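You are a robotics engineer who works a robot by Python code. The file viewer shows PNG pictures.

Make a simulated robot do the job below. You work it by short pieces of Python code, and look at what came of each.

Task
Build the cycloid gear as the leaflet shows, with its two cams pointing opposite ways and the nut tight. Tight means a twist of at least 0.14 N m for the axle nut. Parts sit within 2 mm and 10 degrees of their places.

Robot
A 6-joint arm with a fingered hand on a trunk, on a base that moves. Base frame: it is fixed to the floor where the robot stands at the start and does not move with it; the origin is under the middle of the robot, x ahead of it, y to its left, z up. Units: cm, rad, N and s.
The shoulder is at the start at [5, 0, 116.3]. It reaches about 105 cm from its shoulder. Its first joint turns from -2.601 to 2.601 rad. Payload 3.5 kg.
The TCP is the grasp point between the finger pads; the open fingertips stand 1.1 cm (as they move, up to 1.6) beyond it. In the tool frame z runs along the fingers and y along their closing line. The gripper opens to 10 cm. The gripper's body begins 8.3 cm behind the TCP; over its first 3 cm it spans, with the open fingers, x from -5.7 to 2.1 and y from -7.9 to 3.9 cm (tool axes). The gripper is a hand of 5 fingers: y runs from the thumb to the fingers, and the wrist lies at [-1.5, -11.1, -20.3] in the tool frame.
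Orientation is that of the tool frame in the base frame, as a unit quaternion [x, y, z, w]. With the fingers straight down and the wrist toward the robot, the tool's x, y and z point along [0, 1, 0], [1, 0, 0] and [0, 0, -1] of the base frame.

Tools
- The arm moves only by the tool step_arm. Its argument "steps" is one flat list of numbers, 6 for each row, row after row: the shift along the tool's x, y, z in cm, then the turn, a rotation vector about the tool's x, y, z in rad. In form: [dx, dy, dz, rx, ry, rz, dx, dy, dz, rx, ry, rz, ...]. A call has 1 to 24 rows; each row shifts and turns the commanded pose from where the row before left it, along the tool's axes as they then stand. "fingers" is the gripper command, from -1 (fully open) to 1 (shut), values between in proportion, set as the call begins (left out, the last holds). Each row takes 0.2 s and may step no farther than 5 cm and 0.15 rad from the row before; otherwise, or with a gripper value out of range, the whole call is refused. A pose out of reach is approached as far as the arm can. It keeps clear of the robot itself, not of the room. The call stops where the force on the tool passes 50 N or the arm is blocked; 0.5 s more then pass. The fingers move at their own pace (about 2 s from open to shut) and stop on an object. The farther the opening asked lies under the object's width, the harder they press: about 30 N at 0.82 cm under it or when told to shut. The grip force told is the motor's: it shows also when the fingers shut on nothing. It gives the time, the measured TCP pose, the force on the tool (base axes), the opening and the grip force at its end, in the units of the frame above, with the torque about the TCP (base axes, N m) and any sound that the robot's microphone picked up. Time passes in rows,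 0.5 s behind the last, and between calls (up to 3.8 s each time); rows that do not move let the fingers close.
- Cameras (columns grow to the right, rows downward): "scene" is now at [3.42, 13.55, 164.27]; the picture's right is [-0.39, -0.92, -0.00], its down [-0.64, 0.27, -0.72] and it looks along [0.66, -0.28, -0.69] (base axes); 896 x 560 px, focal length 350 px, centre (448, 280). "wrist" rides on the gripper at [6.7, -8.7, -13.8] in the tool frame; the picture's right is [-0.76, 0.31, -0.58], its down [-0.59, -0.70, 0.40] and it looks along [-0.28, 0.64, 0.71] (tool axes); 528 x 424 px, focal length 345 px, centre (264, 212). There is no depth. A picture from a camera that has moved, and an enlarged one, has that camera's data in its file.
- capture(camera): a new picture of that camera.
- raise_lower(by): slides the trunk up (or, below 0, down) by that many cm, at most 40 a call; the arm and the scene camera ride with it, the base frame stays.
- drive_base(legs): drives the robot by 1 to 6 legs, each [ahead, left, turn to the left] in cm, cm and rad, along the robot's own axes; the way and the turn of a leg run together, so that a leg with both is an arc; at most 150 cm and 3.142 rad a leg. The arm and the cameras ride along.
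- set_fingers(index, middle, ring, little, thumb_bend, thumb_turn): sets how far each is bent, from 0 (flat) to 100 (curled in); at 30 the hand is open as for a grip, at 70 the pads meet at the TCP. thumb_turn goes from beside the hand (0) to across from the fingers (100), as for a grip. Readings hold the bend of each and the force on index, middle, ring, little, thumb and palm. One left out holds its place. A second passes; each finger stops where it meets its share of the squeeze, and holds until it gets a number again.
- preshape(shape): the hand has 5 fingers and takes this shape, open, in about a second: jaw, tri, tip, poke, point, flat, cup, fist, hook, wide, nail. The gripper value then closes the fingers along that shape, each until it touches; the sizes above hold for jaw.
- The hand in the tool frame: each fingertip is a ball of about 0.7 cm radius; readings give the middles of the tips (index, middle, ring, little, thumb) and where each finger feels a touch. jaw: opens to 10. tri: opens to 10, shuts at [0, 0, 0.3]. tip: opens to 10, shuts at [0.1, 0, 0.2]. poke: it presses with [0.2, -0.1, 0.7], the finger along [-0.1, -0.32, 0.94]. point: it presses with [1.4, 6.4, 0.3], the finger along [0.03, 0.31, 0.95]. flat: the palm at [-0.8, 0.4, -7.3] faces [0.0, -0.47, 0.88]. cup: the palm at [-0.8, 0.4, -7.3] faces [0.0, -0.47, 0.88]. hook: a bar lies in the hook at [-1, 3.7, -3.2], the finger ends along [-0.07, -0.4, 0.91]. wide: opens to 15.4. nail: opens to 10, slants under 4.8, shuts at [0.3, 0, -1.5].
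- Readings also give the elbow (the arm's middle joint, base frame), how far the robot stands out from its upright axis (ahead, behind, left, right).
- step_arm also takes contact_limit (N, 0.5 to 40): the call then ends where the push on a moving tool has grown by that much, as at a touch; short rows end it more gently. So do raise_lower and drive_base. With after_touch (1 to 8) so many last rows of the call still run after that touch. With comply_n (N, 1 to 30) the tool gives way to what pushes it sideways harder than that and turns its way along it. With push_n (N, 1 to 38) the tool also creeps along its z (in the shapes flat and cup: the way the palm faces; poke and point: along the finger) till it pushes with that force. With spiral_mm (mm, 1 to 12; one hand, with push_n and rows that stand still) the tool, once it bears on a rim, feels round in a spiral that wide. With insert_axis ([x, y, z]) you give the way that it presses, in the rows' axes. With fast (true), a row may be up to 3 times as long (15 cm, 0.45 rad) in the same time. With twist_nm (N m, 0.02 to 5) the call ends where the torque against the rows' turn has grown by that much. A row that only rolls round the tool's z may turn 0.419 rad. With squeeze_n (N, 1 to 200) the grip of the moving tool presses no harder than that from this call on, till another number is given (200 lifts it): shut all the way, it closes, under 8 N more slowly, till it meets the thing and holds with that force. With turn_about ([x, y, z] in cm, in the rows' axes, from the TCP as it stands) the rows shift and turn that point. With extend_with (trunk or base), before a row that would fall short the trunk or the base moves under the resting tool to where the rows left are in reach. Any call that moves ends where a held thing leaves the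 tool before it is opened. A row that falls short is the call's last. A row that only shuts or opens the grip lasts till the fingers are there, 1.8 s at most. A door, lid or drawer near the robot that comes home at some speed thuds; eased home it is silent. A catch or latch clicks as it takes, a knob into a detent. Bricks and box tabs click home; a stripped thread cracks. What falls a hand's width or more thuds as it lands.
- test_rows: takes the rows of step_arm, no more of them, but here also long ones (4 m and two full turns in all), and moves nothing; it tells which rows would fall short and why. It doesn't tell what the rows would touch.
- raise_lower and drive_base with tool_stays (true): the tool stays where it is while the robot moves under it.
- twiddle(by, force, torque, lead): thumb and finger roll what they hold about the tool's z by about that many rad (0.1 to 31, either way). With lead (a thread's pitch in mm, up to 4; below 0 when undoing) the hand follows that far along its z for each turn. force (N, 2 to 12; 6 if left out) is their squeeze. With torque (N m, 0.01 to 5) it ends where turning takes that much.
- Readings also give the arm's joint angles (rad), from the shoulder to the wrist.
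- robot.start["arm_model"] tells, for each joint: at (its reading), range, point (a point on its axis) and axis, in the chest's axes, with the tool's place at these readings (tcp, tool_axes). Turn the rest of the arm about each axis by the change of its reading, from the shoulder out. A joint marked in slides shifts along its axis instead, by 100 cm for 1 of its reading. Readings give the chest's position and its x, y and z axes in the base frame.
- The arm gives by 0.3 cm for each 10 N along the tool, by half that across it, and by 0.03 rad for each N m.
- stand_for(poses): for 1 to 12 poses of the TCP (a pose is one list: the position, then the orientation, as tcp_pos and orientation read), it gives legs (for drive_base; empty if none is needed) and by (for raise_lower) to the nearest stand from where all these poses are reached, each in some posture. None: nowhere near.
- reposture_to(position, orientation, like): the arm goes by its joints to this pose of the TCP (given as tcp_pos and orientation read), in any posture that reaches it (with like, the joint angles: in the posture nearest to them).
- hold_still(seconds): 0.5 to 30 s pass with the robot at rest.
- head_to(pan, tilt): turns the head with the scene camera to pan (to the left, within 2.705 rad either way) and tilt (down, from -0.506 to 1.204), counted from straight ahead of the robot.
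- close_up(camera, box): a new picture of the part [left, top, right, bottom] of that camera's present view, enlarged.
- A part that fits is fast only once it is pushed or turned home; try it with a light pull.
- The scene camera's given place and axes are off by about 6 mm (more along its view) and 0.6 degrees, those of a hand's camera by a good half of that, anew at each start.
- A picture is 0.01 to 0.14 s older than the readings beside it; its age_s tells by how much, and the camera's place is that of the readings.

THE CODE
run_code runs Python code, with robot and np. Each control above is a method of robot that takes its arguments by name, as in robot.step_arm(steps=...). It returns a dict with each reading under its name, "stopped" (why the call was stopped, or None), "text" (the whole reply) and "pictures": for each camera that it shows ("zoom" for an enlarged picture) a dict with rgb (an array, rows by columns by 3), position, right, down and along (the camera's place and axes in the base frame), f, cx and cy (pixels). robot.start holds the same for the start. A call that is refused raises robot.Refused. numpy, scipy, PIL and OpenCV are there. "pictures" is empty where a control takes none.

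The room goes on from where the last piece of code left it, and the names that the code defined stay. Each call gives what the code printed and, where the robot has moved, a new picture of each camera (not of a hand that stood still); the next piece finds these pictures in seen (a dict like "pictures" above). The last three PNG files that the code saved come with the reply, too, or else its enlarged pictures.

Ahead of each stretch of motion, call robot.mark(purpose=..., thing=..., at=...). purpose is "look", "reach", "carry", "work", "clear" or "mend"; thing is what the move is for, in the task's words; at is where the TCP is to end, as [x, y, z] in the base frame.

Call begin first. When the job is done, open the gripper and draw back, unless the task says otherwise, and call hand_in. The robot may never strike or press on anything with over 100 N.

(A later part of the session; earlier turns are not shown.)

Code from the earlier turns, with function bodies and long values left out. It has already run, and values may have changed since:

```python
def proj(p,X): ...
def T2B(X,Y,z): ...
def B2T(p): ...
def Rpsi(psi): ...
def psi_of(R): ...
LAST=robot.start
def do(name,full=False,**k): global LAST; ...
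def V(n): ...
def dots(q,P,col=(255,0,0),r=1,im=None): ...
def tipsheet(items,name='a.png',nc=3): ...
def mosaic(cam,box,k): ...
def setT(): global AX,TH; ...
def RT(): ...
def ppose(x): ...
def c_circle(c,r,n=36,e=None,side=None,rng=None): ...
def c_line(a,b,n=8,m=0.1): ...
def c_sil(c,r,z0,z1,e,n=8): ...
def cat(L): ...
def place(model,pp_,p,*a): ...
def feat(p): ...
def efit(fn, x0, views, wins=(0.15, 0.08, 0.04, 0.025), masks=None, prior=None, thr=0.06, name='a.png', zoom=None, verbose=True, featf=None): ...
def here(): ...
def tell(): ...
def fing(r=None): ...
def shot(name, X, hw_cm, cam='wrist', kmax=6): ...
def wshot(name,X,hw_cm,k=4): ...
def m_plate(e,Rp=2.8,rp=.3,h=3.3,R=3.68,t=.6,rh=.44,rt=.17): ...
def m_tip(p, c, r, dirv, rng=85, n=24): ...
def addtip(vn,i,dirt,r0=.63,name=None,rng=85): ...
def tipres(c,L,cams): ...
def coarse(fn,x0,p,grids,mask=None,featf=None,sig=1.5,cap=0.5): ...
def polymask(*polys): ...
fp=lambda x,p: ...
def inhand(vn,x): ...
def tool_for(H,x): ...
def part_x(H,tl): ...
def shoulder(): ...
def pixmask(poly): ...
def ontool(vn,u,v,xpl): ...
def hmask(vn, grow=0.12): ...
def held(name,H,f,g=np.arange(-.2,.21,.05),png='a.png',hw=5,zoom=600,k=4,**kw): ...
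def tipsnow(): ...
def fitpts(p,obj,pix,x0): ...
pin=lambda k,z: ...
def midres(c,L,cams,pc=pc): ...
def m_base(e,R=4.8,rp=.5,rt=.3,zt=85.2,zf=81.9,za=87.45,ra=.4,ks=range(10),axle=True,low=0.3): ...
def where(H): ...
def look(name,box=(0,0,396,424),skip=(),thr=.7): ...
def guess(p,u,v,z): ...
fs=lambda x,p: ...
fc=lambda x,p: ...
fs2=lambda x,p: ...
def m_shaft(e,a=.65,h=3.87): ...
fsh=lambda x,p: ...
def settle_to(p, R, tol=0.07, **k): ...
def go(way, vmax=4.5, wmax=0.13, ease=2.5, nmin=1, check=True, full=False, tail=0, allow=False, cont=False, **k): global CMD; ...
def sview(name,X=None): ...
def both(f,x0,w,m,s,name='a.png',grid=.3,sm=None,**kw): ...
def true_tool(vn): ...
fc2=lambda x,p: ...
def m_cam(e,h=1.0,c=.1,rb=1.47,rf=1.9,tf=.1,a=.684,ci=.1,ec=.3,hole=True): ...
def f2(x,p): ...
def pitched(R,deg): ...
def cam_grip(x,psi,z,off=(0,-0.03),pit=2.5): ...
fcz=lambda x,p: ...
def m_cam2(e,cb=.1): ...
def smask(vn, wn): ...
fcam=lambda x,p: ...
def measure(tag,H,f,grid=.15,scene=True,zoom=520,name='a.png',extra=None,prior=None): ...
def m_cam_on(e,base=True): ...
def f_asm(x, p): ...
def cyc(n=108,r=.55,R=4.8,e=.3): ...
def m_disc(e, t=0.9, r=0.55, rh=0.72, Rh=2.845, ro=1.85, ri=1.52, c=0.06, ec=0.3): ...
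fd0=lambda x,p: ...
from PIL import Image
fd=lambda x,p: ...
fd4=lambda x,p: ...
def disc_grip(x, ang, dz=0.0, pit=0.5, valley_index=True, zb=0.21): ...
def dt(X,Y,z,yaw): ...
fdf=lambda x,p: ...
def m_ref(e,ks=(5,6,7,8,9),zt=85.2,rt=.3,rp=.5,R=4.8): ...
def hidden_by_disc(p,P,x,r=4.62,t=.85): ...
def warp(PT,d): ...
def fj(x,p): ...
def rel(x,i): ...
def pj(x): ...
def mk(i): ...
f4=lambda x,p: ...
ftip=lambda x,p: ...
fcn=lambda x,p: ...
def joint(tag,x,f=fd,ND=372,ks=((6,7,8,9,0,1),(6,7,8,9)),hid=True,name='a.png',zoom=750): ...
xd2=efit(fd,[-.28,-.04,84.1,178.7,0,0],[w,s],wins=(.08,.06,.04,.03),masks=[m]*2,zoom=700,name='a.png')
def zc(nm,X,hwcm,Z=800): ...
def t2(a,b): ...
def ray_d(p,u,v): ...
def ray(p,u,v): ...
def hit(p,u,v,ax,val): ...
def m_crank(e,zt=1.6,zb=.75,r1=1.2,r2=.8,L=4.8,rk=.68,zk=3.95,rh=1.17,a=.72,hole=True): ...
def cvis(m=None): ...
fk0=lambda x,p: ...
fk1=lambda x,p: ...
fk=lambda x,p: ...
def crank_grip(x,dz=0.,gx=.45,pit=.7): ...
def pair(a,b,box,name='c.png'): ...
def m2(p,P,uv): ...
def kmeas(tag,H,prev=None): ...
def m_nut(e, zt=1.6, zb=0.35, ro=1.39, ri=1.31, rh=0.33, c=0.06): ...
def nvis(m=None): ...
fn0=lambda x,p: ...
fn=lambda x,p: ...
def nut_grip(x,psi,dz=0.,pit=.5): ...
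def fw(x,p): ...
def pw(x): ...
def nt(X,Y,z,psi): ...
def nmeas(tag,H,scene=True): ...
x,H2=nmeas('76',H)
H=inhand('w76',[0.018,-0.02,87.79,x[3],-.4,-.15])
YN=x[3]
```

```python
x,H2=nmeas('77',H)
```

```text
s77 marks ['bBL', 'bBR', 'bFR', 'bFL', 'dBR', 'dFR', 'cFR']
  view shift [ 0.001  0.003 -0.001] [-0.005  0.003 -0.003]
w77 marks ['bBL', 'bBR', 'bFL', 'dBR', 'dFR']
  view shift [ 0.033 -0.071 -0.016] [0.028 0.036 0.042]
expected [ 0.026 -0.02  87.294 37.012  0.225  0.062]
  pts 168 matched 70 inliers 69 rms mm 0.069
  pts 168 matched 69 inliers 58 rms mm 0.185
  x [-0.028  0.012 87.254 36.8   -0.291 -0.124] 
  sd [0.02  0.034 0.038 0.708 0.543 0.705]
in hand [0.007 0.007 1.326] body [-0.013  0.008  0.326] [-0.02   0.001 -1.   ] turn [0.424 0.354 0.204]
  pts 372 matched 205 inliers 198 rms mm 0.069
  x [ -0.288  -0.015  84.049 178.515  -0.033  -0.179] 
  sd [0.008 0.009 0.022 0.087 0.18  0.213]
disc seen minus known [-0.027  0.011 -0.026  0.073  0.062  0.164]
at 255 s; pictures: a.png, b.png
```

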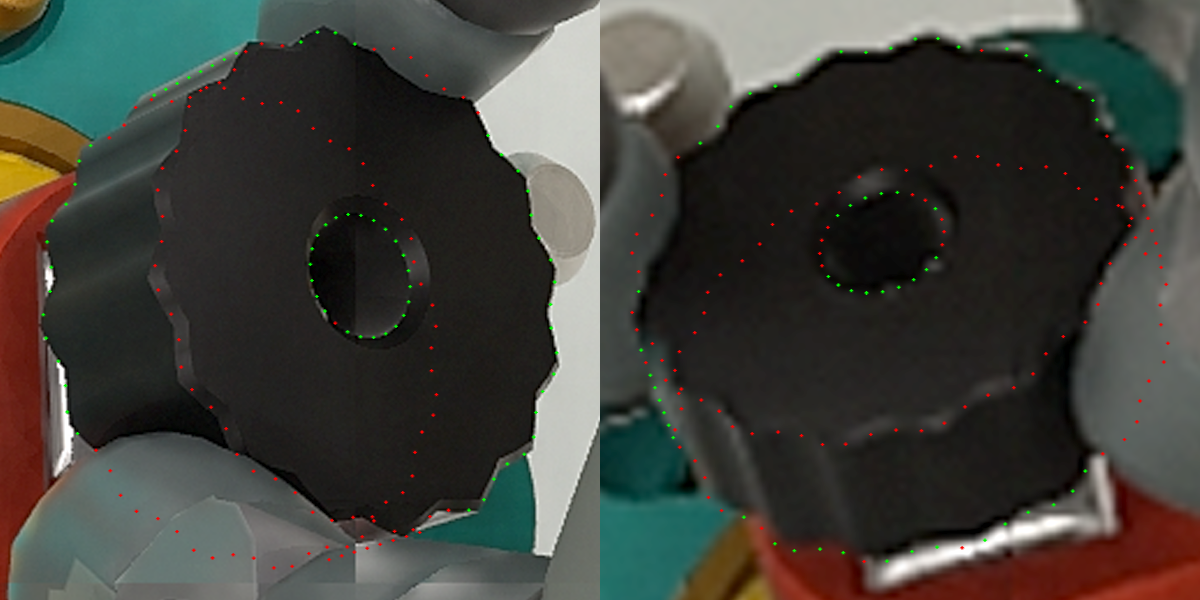

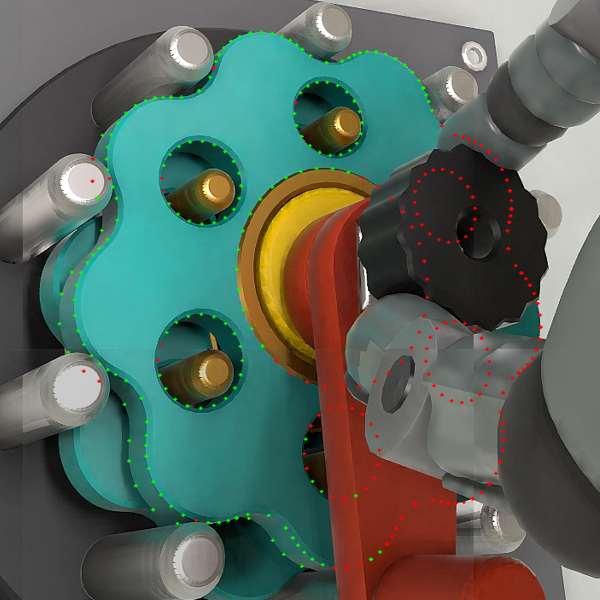

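```python
robot.mark(purpose='work',thing='axle nut',at=[float(v) for v in T2B(0,0,88.1)])
rows=[]
for a in (.06,.12,.14,.14,.14,.12,.06): rows+=[0,0,0,0,0,a]
print(robot.test_rows(steps=rows)['text'][:60])
r=do('step_arm',steps=rows,push_n=2,twist_nm=.15); fing(); H=H2
```

```text
every row is in reach
fingertips at the last pose, as now be
t 257.2 stop: None tcp [ 70.31 -15.93  88.58] T [ 0.067 -0.016 88.58 ] psi 105.10 z-axis [ 0.013 -0.013 -1.   ] F [-1.0, 1.1, 2.4] M [0.0, 0.01, 0.01] open 2.08 grip 9.7
bend [60.0, 100.0, 100.0, 100.0, 61.0, 100.0] ff [10.6, 0.0, 0.1, 0.0, 10.4, 0.0] tips [[0.1, 1.78, 0.36], [-0.81, -1.69, -4.9], [-2.34, -1.9, -5.48], [-3.11, -1.7, -6.32], [-0.03, -1.88, 0.31]]
   touch : [[0.06, 1.29, 0.33], None, None, None, [0.01, -1.47, 0.32]]
   joints allow a turn about the tool's z of : [2.443, -2.618]
at 257 s; pictures: scene, wrist
```

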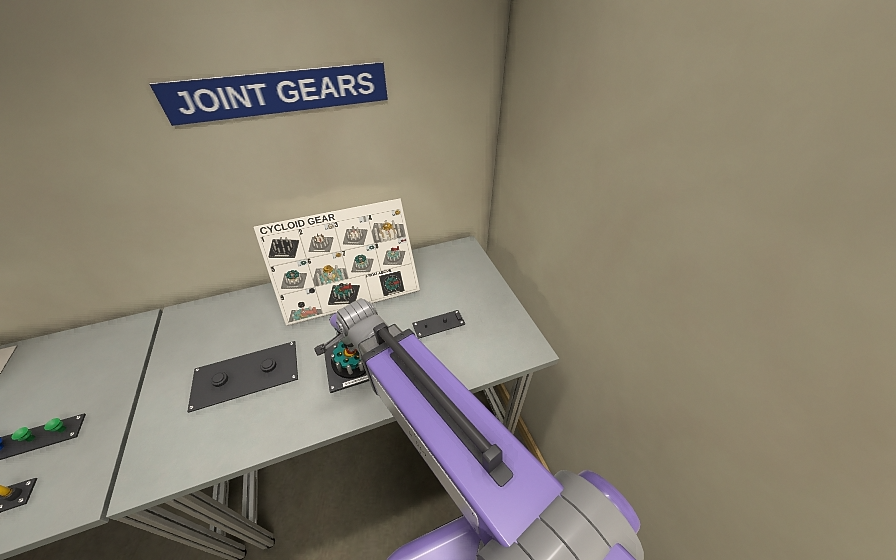

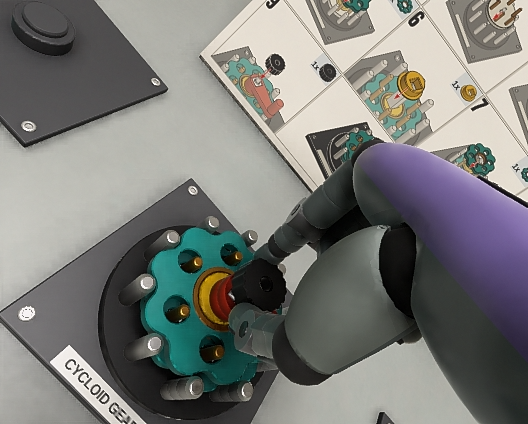

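```python
x,H2=nmeas('78',H,scene=False)
```

```text
w78 marks ['bBL', 'bFL', 'dBR', 'dFR']
  view shift [-0.092  0.021  0.024] [ 0.023 -0.057 -0.33 ]
expected [-0.069 -0.051 87.289 -7.679  0.353  0.415]
  pts 168 matched 73 inliers 71 rms mm 0.086
  x [-0.083 -0.056 87.382 -3.609  0.078  0.943] 
  sd [0.026 0.049 0.05  0.97  0.892 0.886]
in hand [0.021 0.007 1.232] body [-0.009  0.01   0.233] [-0.03   0.003 -1.   ] turn [ 0.023  0.589 -4.068]
  pts 372 matched 232 inliers 222 rms mm 0.062
  x [ -0.308  -0.058  84.137 178.282  -0.131  -0.285] 
  sd [0.004 0.007 0.012 0.07  0.126 0.16 ]
disc seen minus known [-0.047 -0.032  0.062 -0.161 -0.037  0.058]
at 257 s; pictures: a.png, b.png
```

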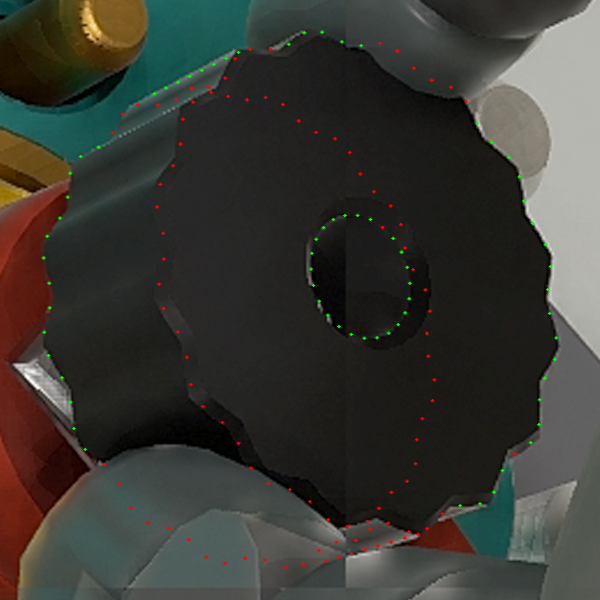

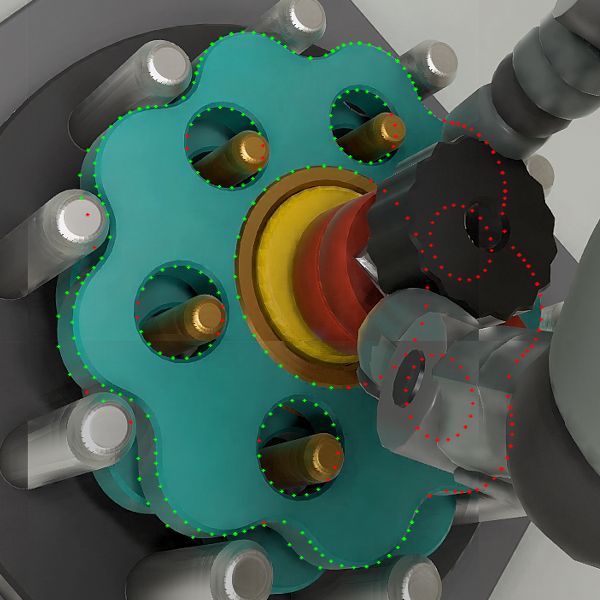

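```python
r=do('twiddle',by=12.6,lead=1.0,torque=0.2,full=True); H=H2
```

```text
t 293.2 stop: None tcp [ 70.36 -15.99  88.3 ] T [ 0.112  0.048 88.3  ] psi 105.18 z-axis [ 0.01  -0.013 -1.   ] F [-0.9, 1.3, -0.1] M [0.01, 0.01, 0.03] open 3.15 grip 0.0
time_s: 293.2
tcp_pos: [70.36, -15.99, 88.3]
orientation: [0.705, 0.71, -0.001, 0.008]
wrist_force: [-0.9, 1.3, -0.1]
moment: [0.01, 0.01, 0.03]
opening: 3.15
finger_force: 0.0
shape: tip
bend: [59.0, 95.0, 96.0, 99.0, 60.0, 100.0]
finger forces: [0.0, 0.0, 0.0, 0.0, 0.0, 0.1]
fingertips: [[0.8, 2.08, 0.41], [-0.94, -1.34, -3.8], [-2.29, -1.82, -4.48], [-3.28, -1.62, -5.34], [-0.79, -2.25, 0.26]]
joint angles: [-0.271, 1.415, 0.0, 0.017, -0.047, -0.759, 0.054]
elbow: [48.95, -17.92, 110.12]
trunk travel left (down, up): [-65.8, 5.2]
robot x, y, heading: [4.98, -18.23, -0.225]
stands out: [67.6, 34.0, 31.6, 31.0]
chest position: [4.99, -18.15, 116.27]
chest axes: [[0.974, -0.2264, -0.0006], [0.2264, 0.974, -0.001], [0.0008, 0.0008, 1.0]]
head pan, tilt: [-0.396, 0.766]
fingers rolled: 12.584
strokes: 18
at 293 s; pictures: scene, wrist
```

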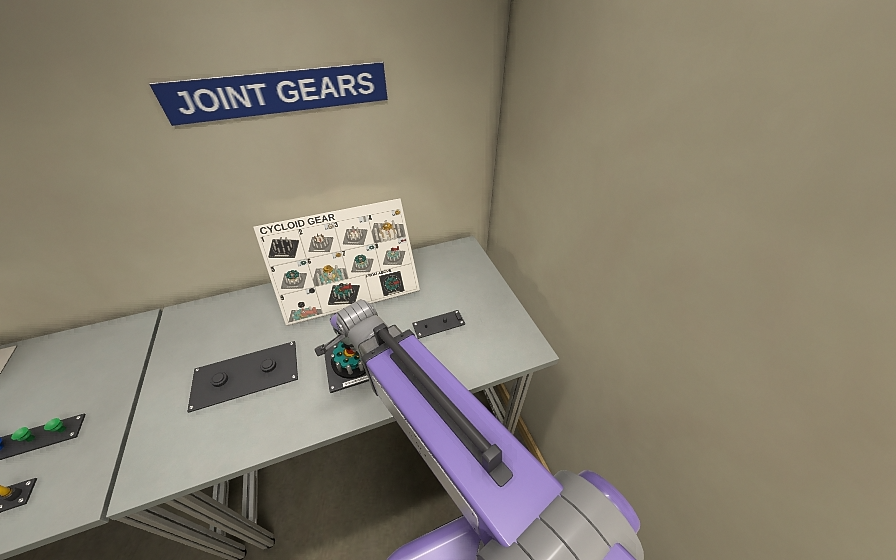

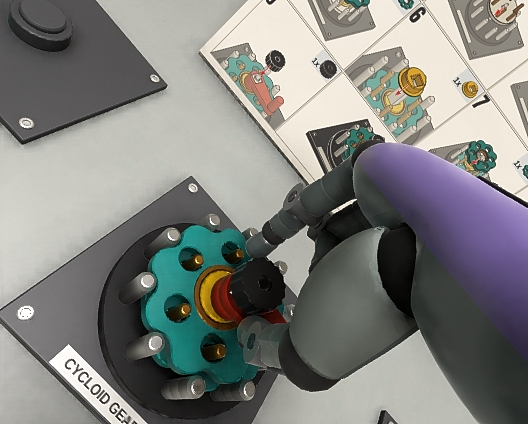

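```python
def nz(vn,z0,png='a.png'):
    w=V(vn); m=hmask(vn)
    dm=lambda p,P,uv:m(p,P,uv)&(np.linalg.norm(uv-proj(p,T2B(0.7,0,87.2)),axis=1)>190)
    xd=efit(fd,xd2,[w],wins=(.1,.06,.04,.03),masks=[dm],name=None,verbose=False,prior=lambda x:np.r_[(x[4]+.1)/.1,(x[5]+.1)/.1]); d=xd[:3]-xd2[:3]
    f=lambda x,p:fn([x[2]+d[0],x[3]+d[1],x[0]+d[2],x[1],0,0],p)
    x=coarse(f,[z0,0,0,0],w,[(0,np.arange(-.4,.41,.04)),(1,np.arange(-11,12,2))],nvis(m))
    x=efit(f,x,[w],wins=(.08,.06,.04,.03),masks=[nvis(m)],zoom=600,name=png,prior=lambda x:x[2:4]/.003,verbose=False); print(vn,'nut z,yaw,x,y',x,'cam offset',d); return x
w,m=look('w79')
nz('w77',87.27,None); nz('w78',87.27,None); nz('w79',87.07)
```

```text
w79 marks ['bBL', 'bFL', 'dBR', 'dFR']
  view shift [-0.02   0.043  0.048] [-0.008 -0.014 -0.049]
w77 nut z,yaw,x,y [87.29  -8.101  0.001  0.001] cam offset [-0.03   0.014 -0.028]
w78 nut z,yaw,x,y [87.281 -4.286 -0.001 -0.   ] cam offset [-0.047 -0.031  0.063]
w79 nut z,yaw,x,y [87.009  7.638  0.014 -0.002] cam offset [-0.025  0.022 -0.015]
at 293 s; pictures: a.png
```

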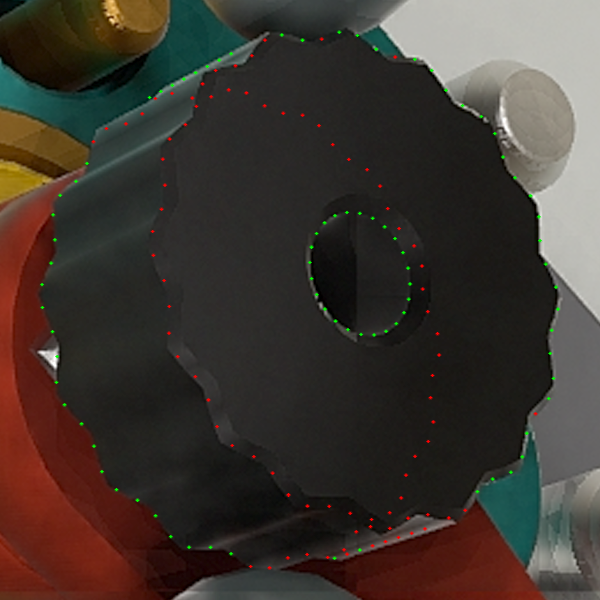

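```python
r=do('twiddle',by=20,lead=1.25,torque=0.22,full=True)
```

```text
t 363.1 stop: the grip shut on nothing tcp [ 71.2  -15.53  87.91] T [-0.547  0.742 87.91 ] psi 81.52 z-axis [ 0.012  0.    -1.   ] F [-1.4, 2.9, 0.1] M [0.02, 0.0, -0.04] open 0.69 grip 9.3
time_s: 363.1
tcp_pos: [71.2, -15.53, 87.91]
orientation: [0.835, 0.55, 0.005, 0.003]
wrist_force: [-1.4, 2.9, 0.1]
mean force: [-1.47, 1.85, 0.08]
moment: [0.02, 0.0, -0.04]
opening: 0.69
finger_force: 9.3
shape: tip
bend: [72.0, 100.0, 100.0, 100.0, 57.0, 100.0]
finger forces: [5.6, 0.0, 0.0, 0.0, 7.0, 0.0]
fingertips: [[0.35, 0.3, 0.13], [-0.85, -1.56, -4.8], [-2.31, -1.97, -5.32], [-3.17, -1.66, -6.17], [0.02, -2.3, 0.29]]
touch: [[0.12, 0.34, 0.22], -, -, -, [-0.21, -1.8, 0.31]]
joint angles: [-0.365, 1.415, 0.0, 0.035, -0.417, -0.874, 0.728]
elbow: [50.47, -13.87, 109.83]
trunk travel left (down, up): [-65.8, 5.2]
robot x, y, heading: [4.98, -18.22, -0.225]
stands out: [68.2, 34.0, 31.6, 31.0]
chest position: [5.05, -18.27, 116.19]
chest axes: [[0.9741, -0.2263, -0.0005], [0.2263, 0.9741, -0.0014], [0.0008, 0.0013, 1.0]]
head pan, tilt: [-0.396, 0.766]
fingers rolled: 10.908
strokes: 14
stopped: the grip shut on nothing
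at 363 s; pictures: scene, wrist
```

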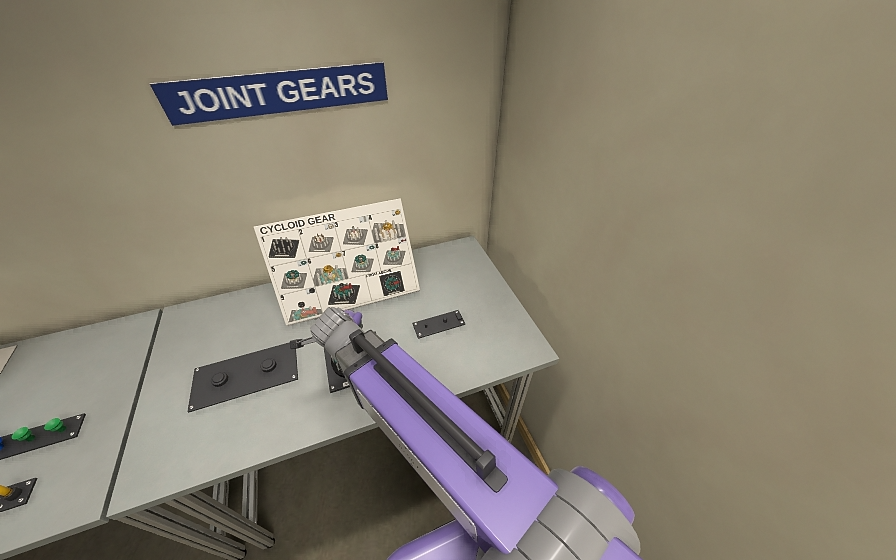

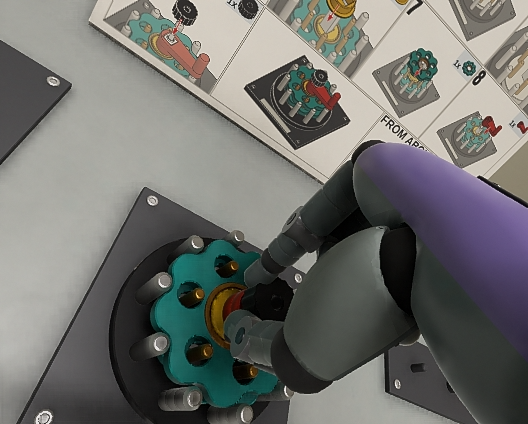

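```python
w,m=look('w80'); tp,Rt=true_tool('w80'); print('tool',B2T(tp),psi_of(Rt),np.degrees(RT().T@Rt[:,2])[:2]); print('axle in tool',Rt.T@(T2B(0,0,87.8)-tp))
nz('w80',86.8)
Image.fromarray(zc('w80',T2B(0,0,86),6.5,900)['rgb']).save('b.png')
```

```text
w80 marks ['bBL', 'bBR', 'dBR']
  view shift [-0.026  0.048 -0.009] [-0.021 -0.014 -0.005]
tool [-0.758  0.735 87.991] 81.48014756177196 [-0.316  0.556]
axle in tool [-0.859 -0.617  0.179]
w80 nut z,yaw,x,y [86.933 -2.307  0.001 -0.022] cam offset [-0.018  0.022 -0.002]
at 363 s; pictures: a.png, b.png
```

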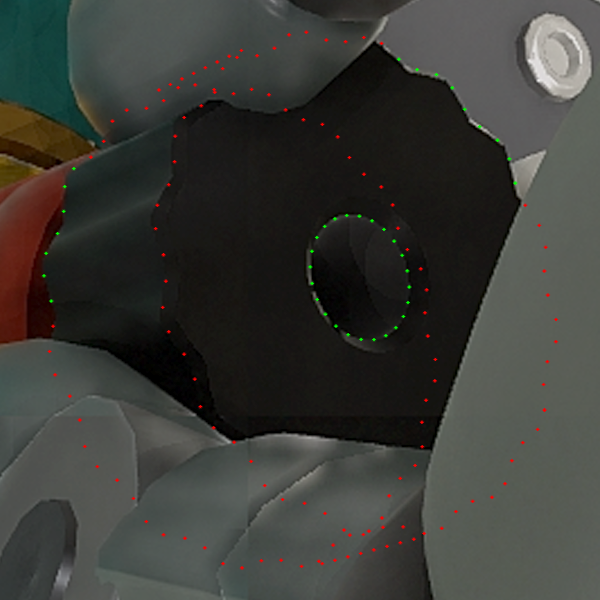

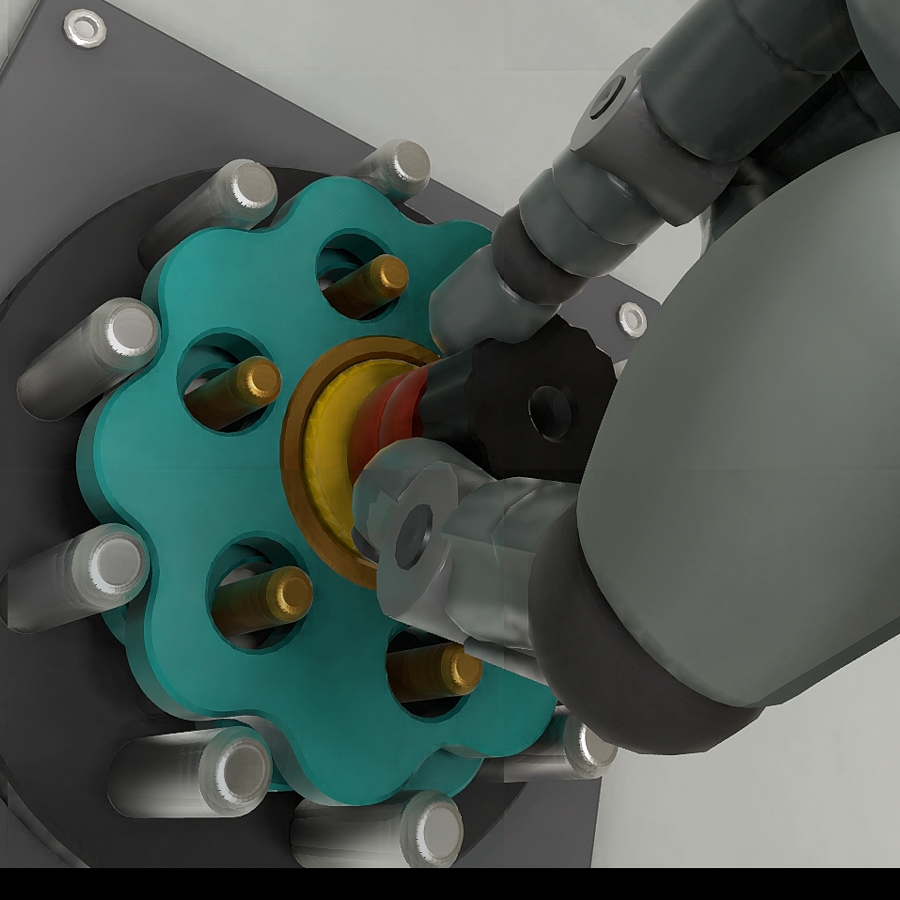

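```python
tl=[]
for nm in ('w71','w53','w46','w70','w60','w51'):
    v=V(nm)
    xt=efit(lambda x,p:ftip([x[0],x[1],87.57],p),[0,0],[v],wins=(.08,.05,.03),name=None,verbose=False)
    # unroll the near side: columns = radius, rows = height, averaged over the angle
    e=B2T(v['position']); b=np.arctan2(e[1],e[0]); q=zc(nm,T2B(xt[0],xt[1],87.1),.8,560)
    for z,r_,col in((87.57,.185,(255,0,255)),(87.42,.3,(255,255,0)),(86.9,.3,(255,0,0)),(86.8,.3,(0,255,0)),(86.7,.3,(0,128,255))):
        P=place(lambda e:c_circle([0,0,0],r_,9,e,'near',85),(T2B(xt[0],xt[1],z),RT()),v)[0]; dots(q,P,col,1.6)
    tl.append(q['rgb']); print(nm,xt)
Image.fromarray(np.vstack([np.hstack(tl[:3]),np.hstack(tl[3:])])).save('a.png')
```

```text
w71 [-0.006 -0.01 ]
w53 [-0.02 -0.02]
w46 [0.001 0.011]
w70 [0.017 0.007]
w60 [ 0.012 -0.024]
w51 [-0.004 -0.032]
at 363 s; pictures: a.png
```

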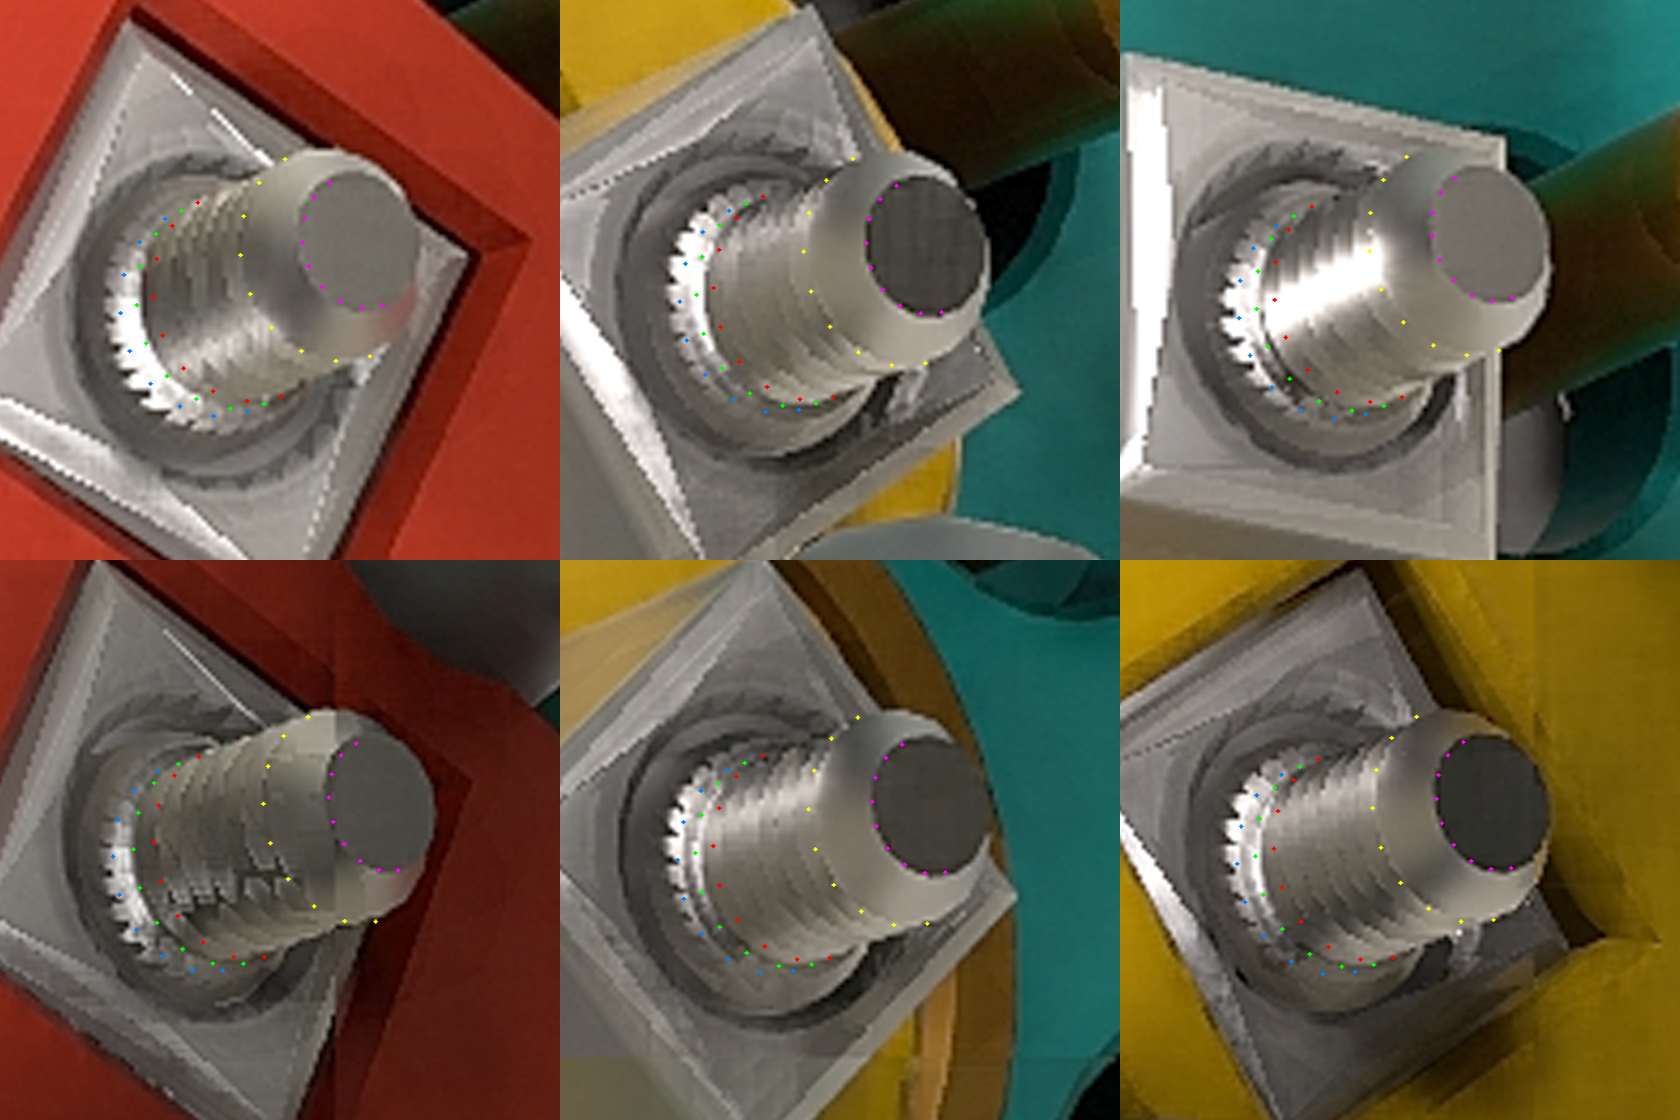

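```python
def npose(psi,z=87.92,off=(.03,-.08)):
    R=pitched(Rpsi(psi),.3); return T2B(0,0,z)-R@np.array([off[0],off[1],.3]),R
pn,Rn=npose(87.7)
robot.mark(purpose='mend',thing='axle nut',at=[float(v) for v in pn])
r=do('step_arm',steps=[0.]*6,fingers=0.15); fing()
```

```text
t 364.9 stop: None tcp [ 71.27 -15.62  88.04] T [-0.481  0.83  88.04 ] psi 81.52 z-axis [ 0.012  0.    -1.   ] F [-0.4, -0.1, 0.3] M [0.01, -0.01, -0.01] open 4.55 grip 0.1
bend [52.0, 92.0, 94.0, 96.0, 49.0, 100.0] ff [0.0, 0.0, 0.0, 0.0, 0.1, 0.0] tips [[0.06, 2.8, 0.38], [-0.87, -1.31, -3.35], [-2.38, -1.69, -4.13], [-3.33, -1.58, -4.86], [-0.02, -3.54, 0.27]]
   mean force : [-0.18, 1.23, -0.15]
   joints allow a turn about the tool's z of : [2.094, -2.967]
at 365 s; pictures: scene, wrist
```

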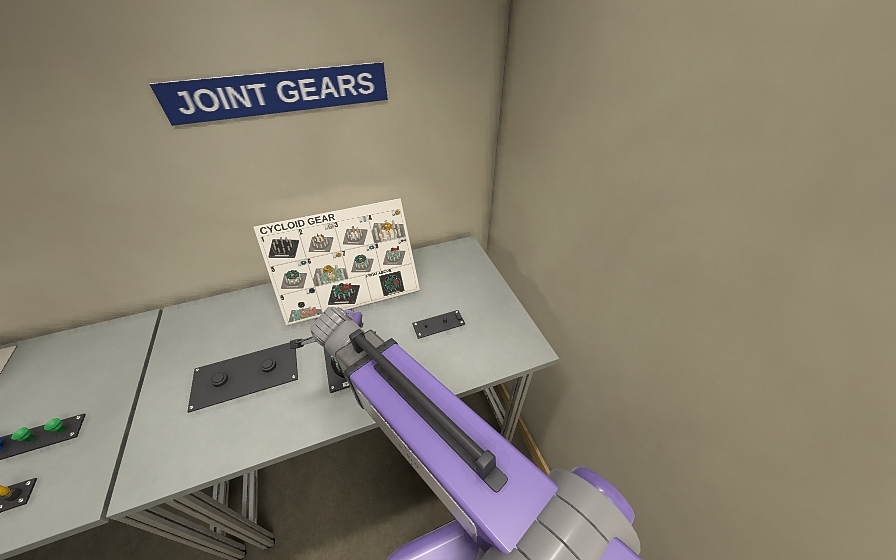

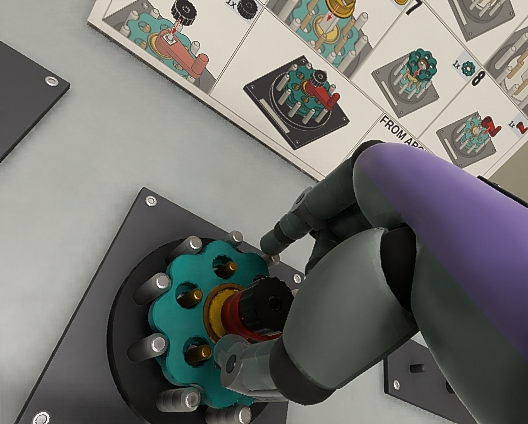

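```python
w,m=look('w81'); xq=nz('w81',86.9); CMD=true_tool('w81'); print(B2T(CMD[0]))
psi0=xq[1]+22.5*round((87.7-xq[1])/22.5); pn,Rn=npose(psi0,xq[0]+1.0); print(psi0,B2T(pn))
if max(LAST['finger forces'])<1.5:
    r=go([(pn,Rn)],vmax=.35,wmax=.06,ease=1.5,cont=True,contact_limit=3); fing()
```

```text
w81 marks ['bBL', 'bBR', 'dBR']
  view shift [-0.041 -0.004  0.092] [-0.005 -0.012  0.021]
w81 nut z,yaw,x,y [86.933 -1.381  0.001 -0.008] cam offset [-0.008  0.01   0.057]
[-0.673  0.795 88.077]
88.61947782999759 [ 0.032  0.081 88.233]
t 366.2 stop: None tcp [ 70.26 -16.06  88.21] T [ 0.203 -0.032 88.21 ] psi 88.68 z-axis [ 0.  0. -1.] F [-0.2, 0.6, -0.6] M [0.0, 0.01, -0.03] open 4.15 grip 0.1
bend [51.0, 92.0, 94.0, 96.0, 51.0, 100.0] ff [0.0, 0.1, 0.0, 0.1, 0.0, 0.0] tips [[0.06, 2.8, 0.38], [-0.8, -1.21, -3.35], [-2.38, -1.69, -4.13], [-3.33, -1.58, -4.86], [0.01, -2.93, 0.31]]
   joints allow a turn about the tool's z of : [2.094, -2.793]
at 366 s; pictures: scene, wrist, a.png
```

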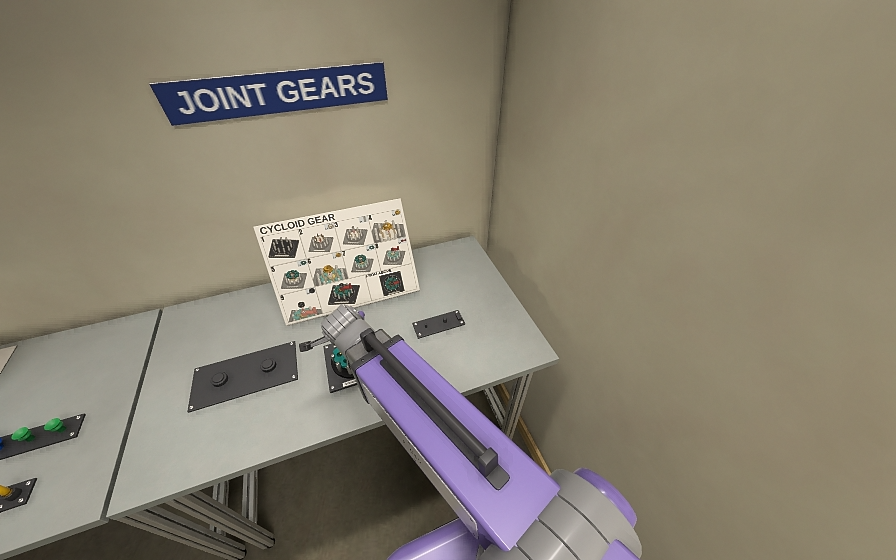

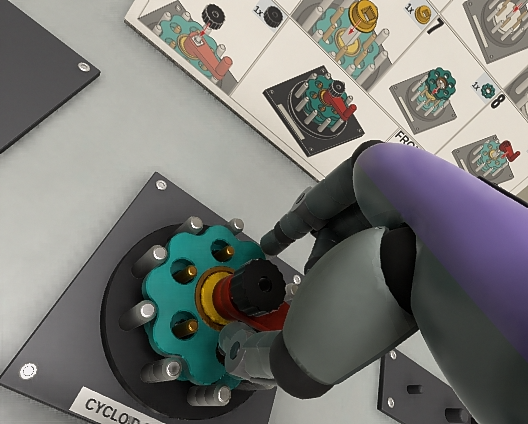

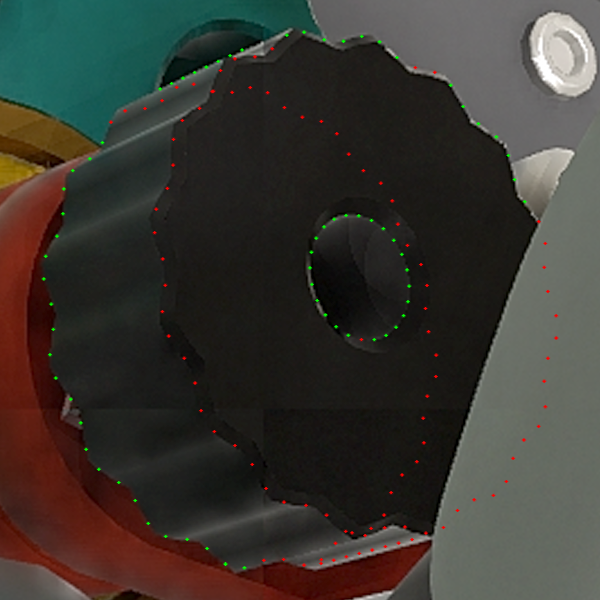

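```python
w,m=look('w82'); xq=nz('w82',86.93); tp,Rt=true_tool('w82'); c=Rt.T@(T2B(0,0,xq[0]+1)-tp); print('nut in tool',c)
if abs(c[0])<.2 and abs(c[1])<.3:
    robot.mark(purpose='work',thing='axle nut',at=[float(v) for v in tp])
    r=do('step_arm',steps=[0.]*6*2,fingers=1,squeeze_n=13); fing()
    r=do('step_arm',steps=[0,0,0,0,0,.05]*7,twist_nm=.2); fing()
```

```text
w82 marks ['bBL', 'bBR', 'bFL', 'dBR', 'cFL']
  view shift [-0.087 -0.004  0.071] [ 0.    -0.025  0.011]
w82 nut z,yaw,x,y [86.939 -1.779  0.001 -0.029] cam offset [-0.017  0.013 -0.004]
nut in tool [ 0.028 -0.046  0.2  ]
t 368.2 stop: None tcp [ 70.25 -16.08  88.16] T [ 0.224 -0.034 88.16 ] psi 88.68 z-axis [ 0.  0. -1.] F [-1.7, -0.3, -0.3] M [-0.04, 0.0, 0.01] open 2.75 grip 12.7
bend [62.0, 98.0, 99.0, 100.0, 60.0, 100.0] ff [10.4, 0.0, 0.0, 0.0, 11.3, 0.0] tips [[0.1, 1.69, 0.32], [-0.79, -1.52, -4.3], [-2.32, -1.98, -4.89], [-3.1, -1.8, -5.86], [0.02, -2.04, 0.31]]
   mean force : [-0.2, -0.39, 0.1]
   touch : [[0.0, 1.3, 0.27], None, None, None, [0.12, -1.35, 0.28]]
   joints allow a turn about the tool's z of : [2.094, -2.793]
t 370.7 stop: None tcp [ 70.39 -16.06  88.08] T [ 0.169  0.096 88.08 ] psi 68.78 z-axis [ 0.002  0.001 -1.   ] F [0.2, 2.2, -0.4] M [-0.04, -0.02, 0.16] open 2.38 grip 12.9
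bend [61.0, 100.0, 100.0, 100.0, 61.0, 100.0] ff [10.3, 0.0, 0.1, 0.1, 11.1, 0.0] tips [[0.19, 1.74, 0.44], [-0.84, -1.52, -4.79], [-2.28, -1.91, -5.51], [-3.22, -1.73, -6.31], [-0.07, -1.95, 0.3]]
   touch : [[0.21, 1.3, 0.37], None, None, None, [-0.2, -1.51, 0.28]]
   joints allow a turn about the tool's z of : [1.745, -3.142]
at 371 s; pictures: scene, wrist, a.png
```

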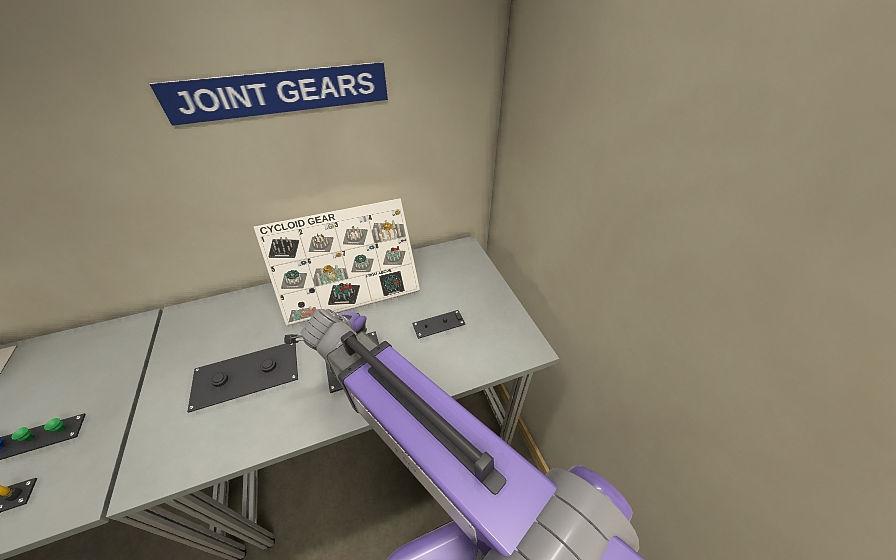

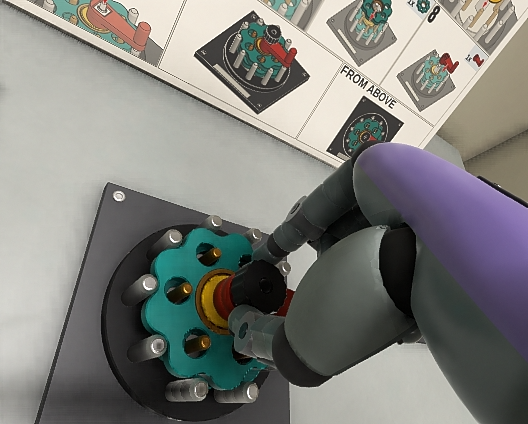

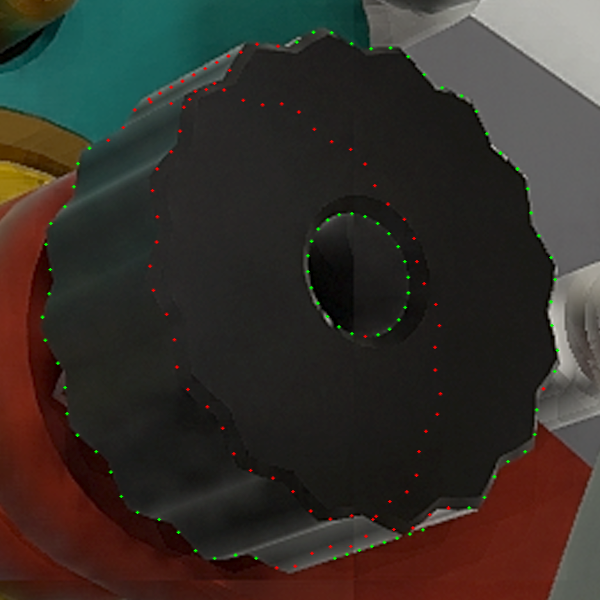

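```python
w,m=look('w83'); xq=nz('w83',86.93); tp,Rt=true_tool('w83'); print('nut in tool',Rt.T@(T2B(0,0,xq[0]+1)-tp),psi_of(Rt))
```

```text
w83 marks ['bBL']
  view shift [-0.029  0.043 -0.009] [-0.017 -0.015 -0.007]
w83 nut z,yaw,x,y [86.92  -2.503  0.    -0.022] cam offset [-0.055 -0.039  0.05 ]
nut in tool [-0.051 -0.011  0.268] 68.84930520770024
at 371 s; pictures: a.png
```

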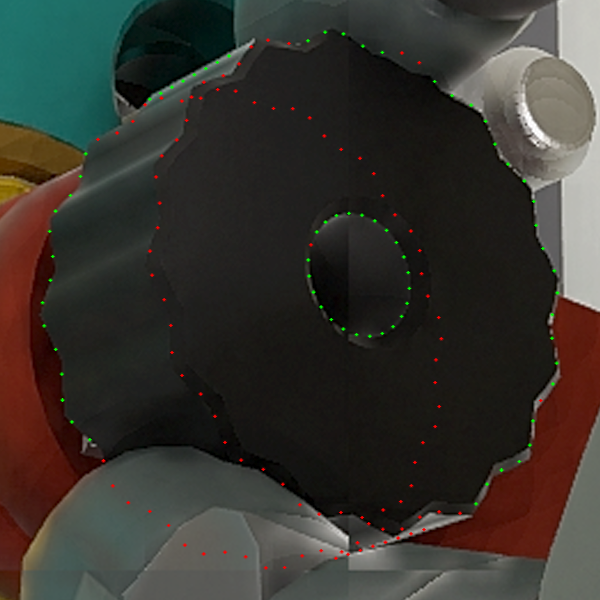

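```python
r=do('step_arm',steps=[0.]*6*2,squeeze_n=20); fing()
M0=r['moment'][2]
r=do('step_arm',steps=[0,0,0,0,0,.03]*8,twist_nm=float(np.clip(.24-M0,.08,.2))); fing()
```

```text
t 371.3 stop: None tcp [ 70.35 -16.1   88.07] T [ 0.214  0.066 88.07 ] psi 68.78 z-axis [ 0.002  0.001 -1.   ] F [-1.1, -0.8, 0.7] M [0.0, 0.02, 0.13] open 2.32 grip 20.1
bend [62.0, 100.0, 100.0, 100.0, 61.0, 100.0] ff [18.5, 0.0, 0.1, 0.1, 19.0, 0.1] tips [[0.03, 1.66, 0.33], [-0.84, -1.52, -4.79], [-2.28, -1.91, -5.51], [-3.22, -1.73, -6.31], [0.15, -1.91, 0.33]]
   mean force : [-0.41, 0.87, 0.25]
   touch : [[0.01, 1.31, 0.27], None, None, None, [0.04, -1.41, 0.3]]
   joints allow a turn about the tool's z of : [1.745, -3.142]
t 374.0 stop: None tcp [ 70.35 -16.04  88.08] T [ 0.156  0.051 88.08 ] psi 55.38 z-axis [ 0.001  0.003 -1.   ] F [-1.7, -0.9, 0.0] M [0.02, -0.04, 0.28] open 2.08 grip 19.4
bend [61.0, 100.0, 100.0, 100.0, 65.0, 100.0] ff [19.4, 0.1, 0.0, 0.0, 20.9, 0.0] tips [[0.12, 1.72, 0.42], [-0.84, -1.52, -4.79], [-2.28, -1.91, -5.51], [-3.22, -1.73, -6.31], [-0.15, -1.92, 0.33]]
   touch : [[0.01, 1.27, 0.36], None, None, None, [-0.11, -1.42, 0.23]]
   joints allow a turn about the tool's z of : [1.571, -3.316]
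at 374 s; pictures: scene, wrist
```

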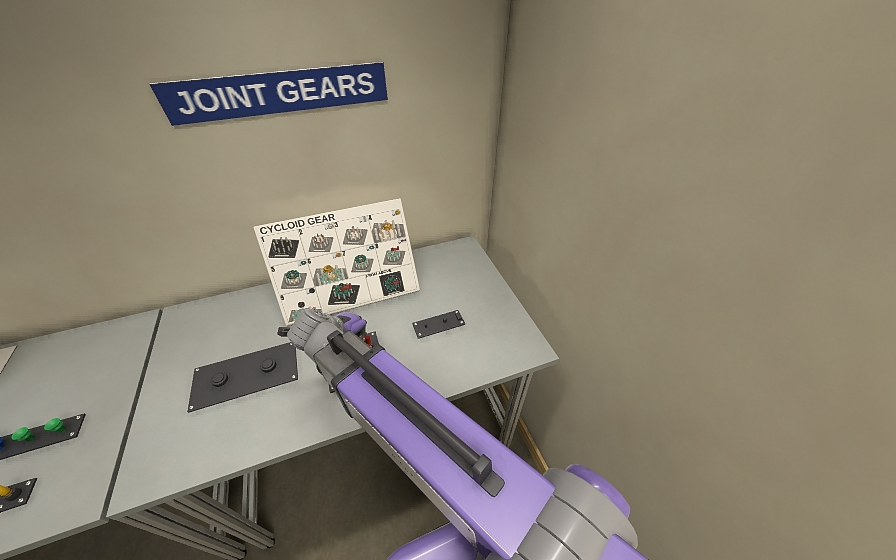

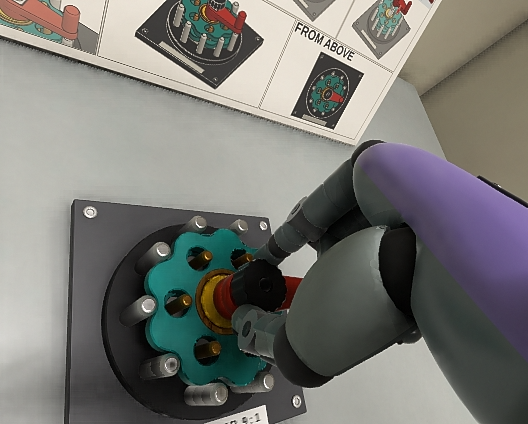

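```python
w,m=look('w84'); xq=nz('w84',86.93); tp,Rt=true_tool('w84'); print('nut in tool',Rt.T@(T2B(0,0,xq[0]+1)-tp),psi_of(Rt)); print(LAST['text'])
```

```text
w84 marks ['bBL', 'bBR', 'bFR']
  view shift [-0.096 -0.03  -0.027] [ 0.024 -0.037 -0.028]
w84 nut z,yaw,x,y [86.922 -3.382  0.001 -0.012] cam offset [-0.012  0.031 -0.023]
nut in tool [-0.021 -0.033  0.202] 55.47422408703446
time_s: 374.0
tcp_pos: [70.35, -16.04, 88.08]
orientation: [0.938, 0.347, 0.001, -0.001]
wrist_force: [-1.7, -0.9, 0.0]
moment: [0.02, -0.04, 0.28]
opening: 2.08
finger_force: 19.4
shape: tip
bend: [61.0, 100.0, 100.0, 100.0, 65.0, 100.0]
finger forces: [19.4, 0.1, 0.0, 0.0, 20.9, 0.0]
fingertips: [[0.12, 1.72, 0.42], [-0.84, -1.52, -4.79], [-2.28, -1.91, -5.51], [-3.22, -1.73, -6.31], [-0.15, -1.92, 0.33]]
touch: [[0.01, 1.27, 0.36], -, -, -, [-0.11, -1.42, 0.23]]
joint angles: [-0.433, 1.428, 0.0, 0.058, -0.613, -1.154, 1.243]
elbow: [52.04, -10.68, 109.99]
joints allow a turn about the tool's z of: [1.571, -3.316]
trunk travel left (down, up): [-65.8, 5.2]
robot x, y, heading: [4.98, -18.23, -0.225]
stands out: [67.5, 34.0, 31.6, 31.0]
chest position: [5.04, -18.31, 116.19]
chest axes: [[0.974, -0.2264, -0.0005], [0.2264, 0.974, -0.0011], [0.0007, 0.001, 1.0]]
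head pan, tilt: [-0.396, 0.766]
at 374 s; pictures: a.png
```

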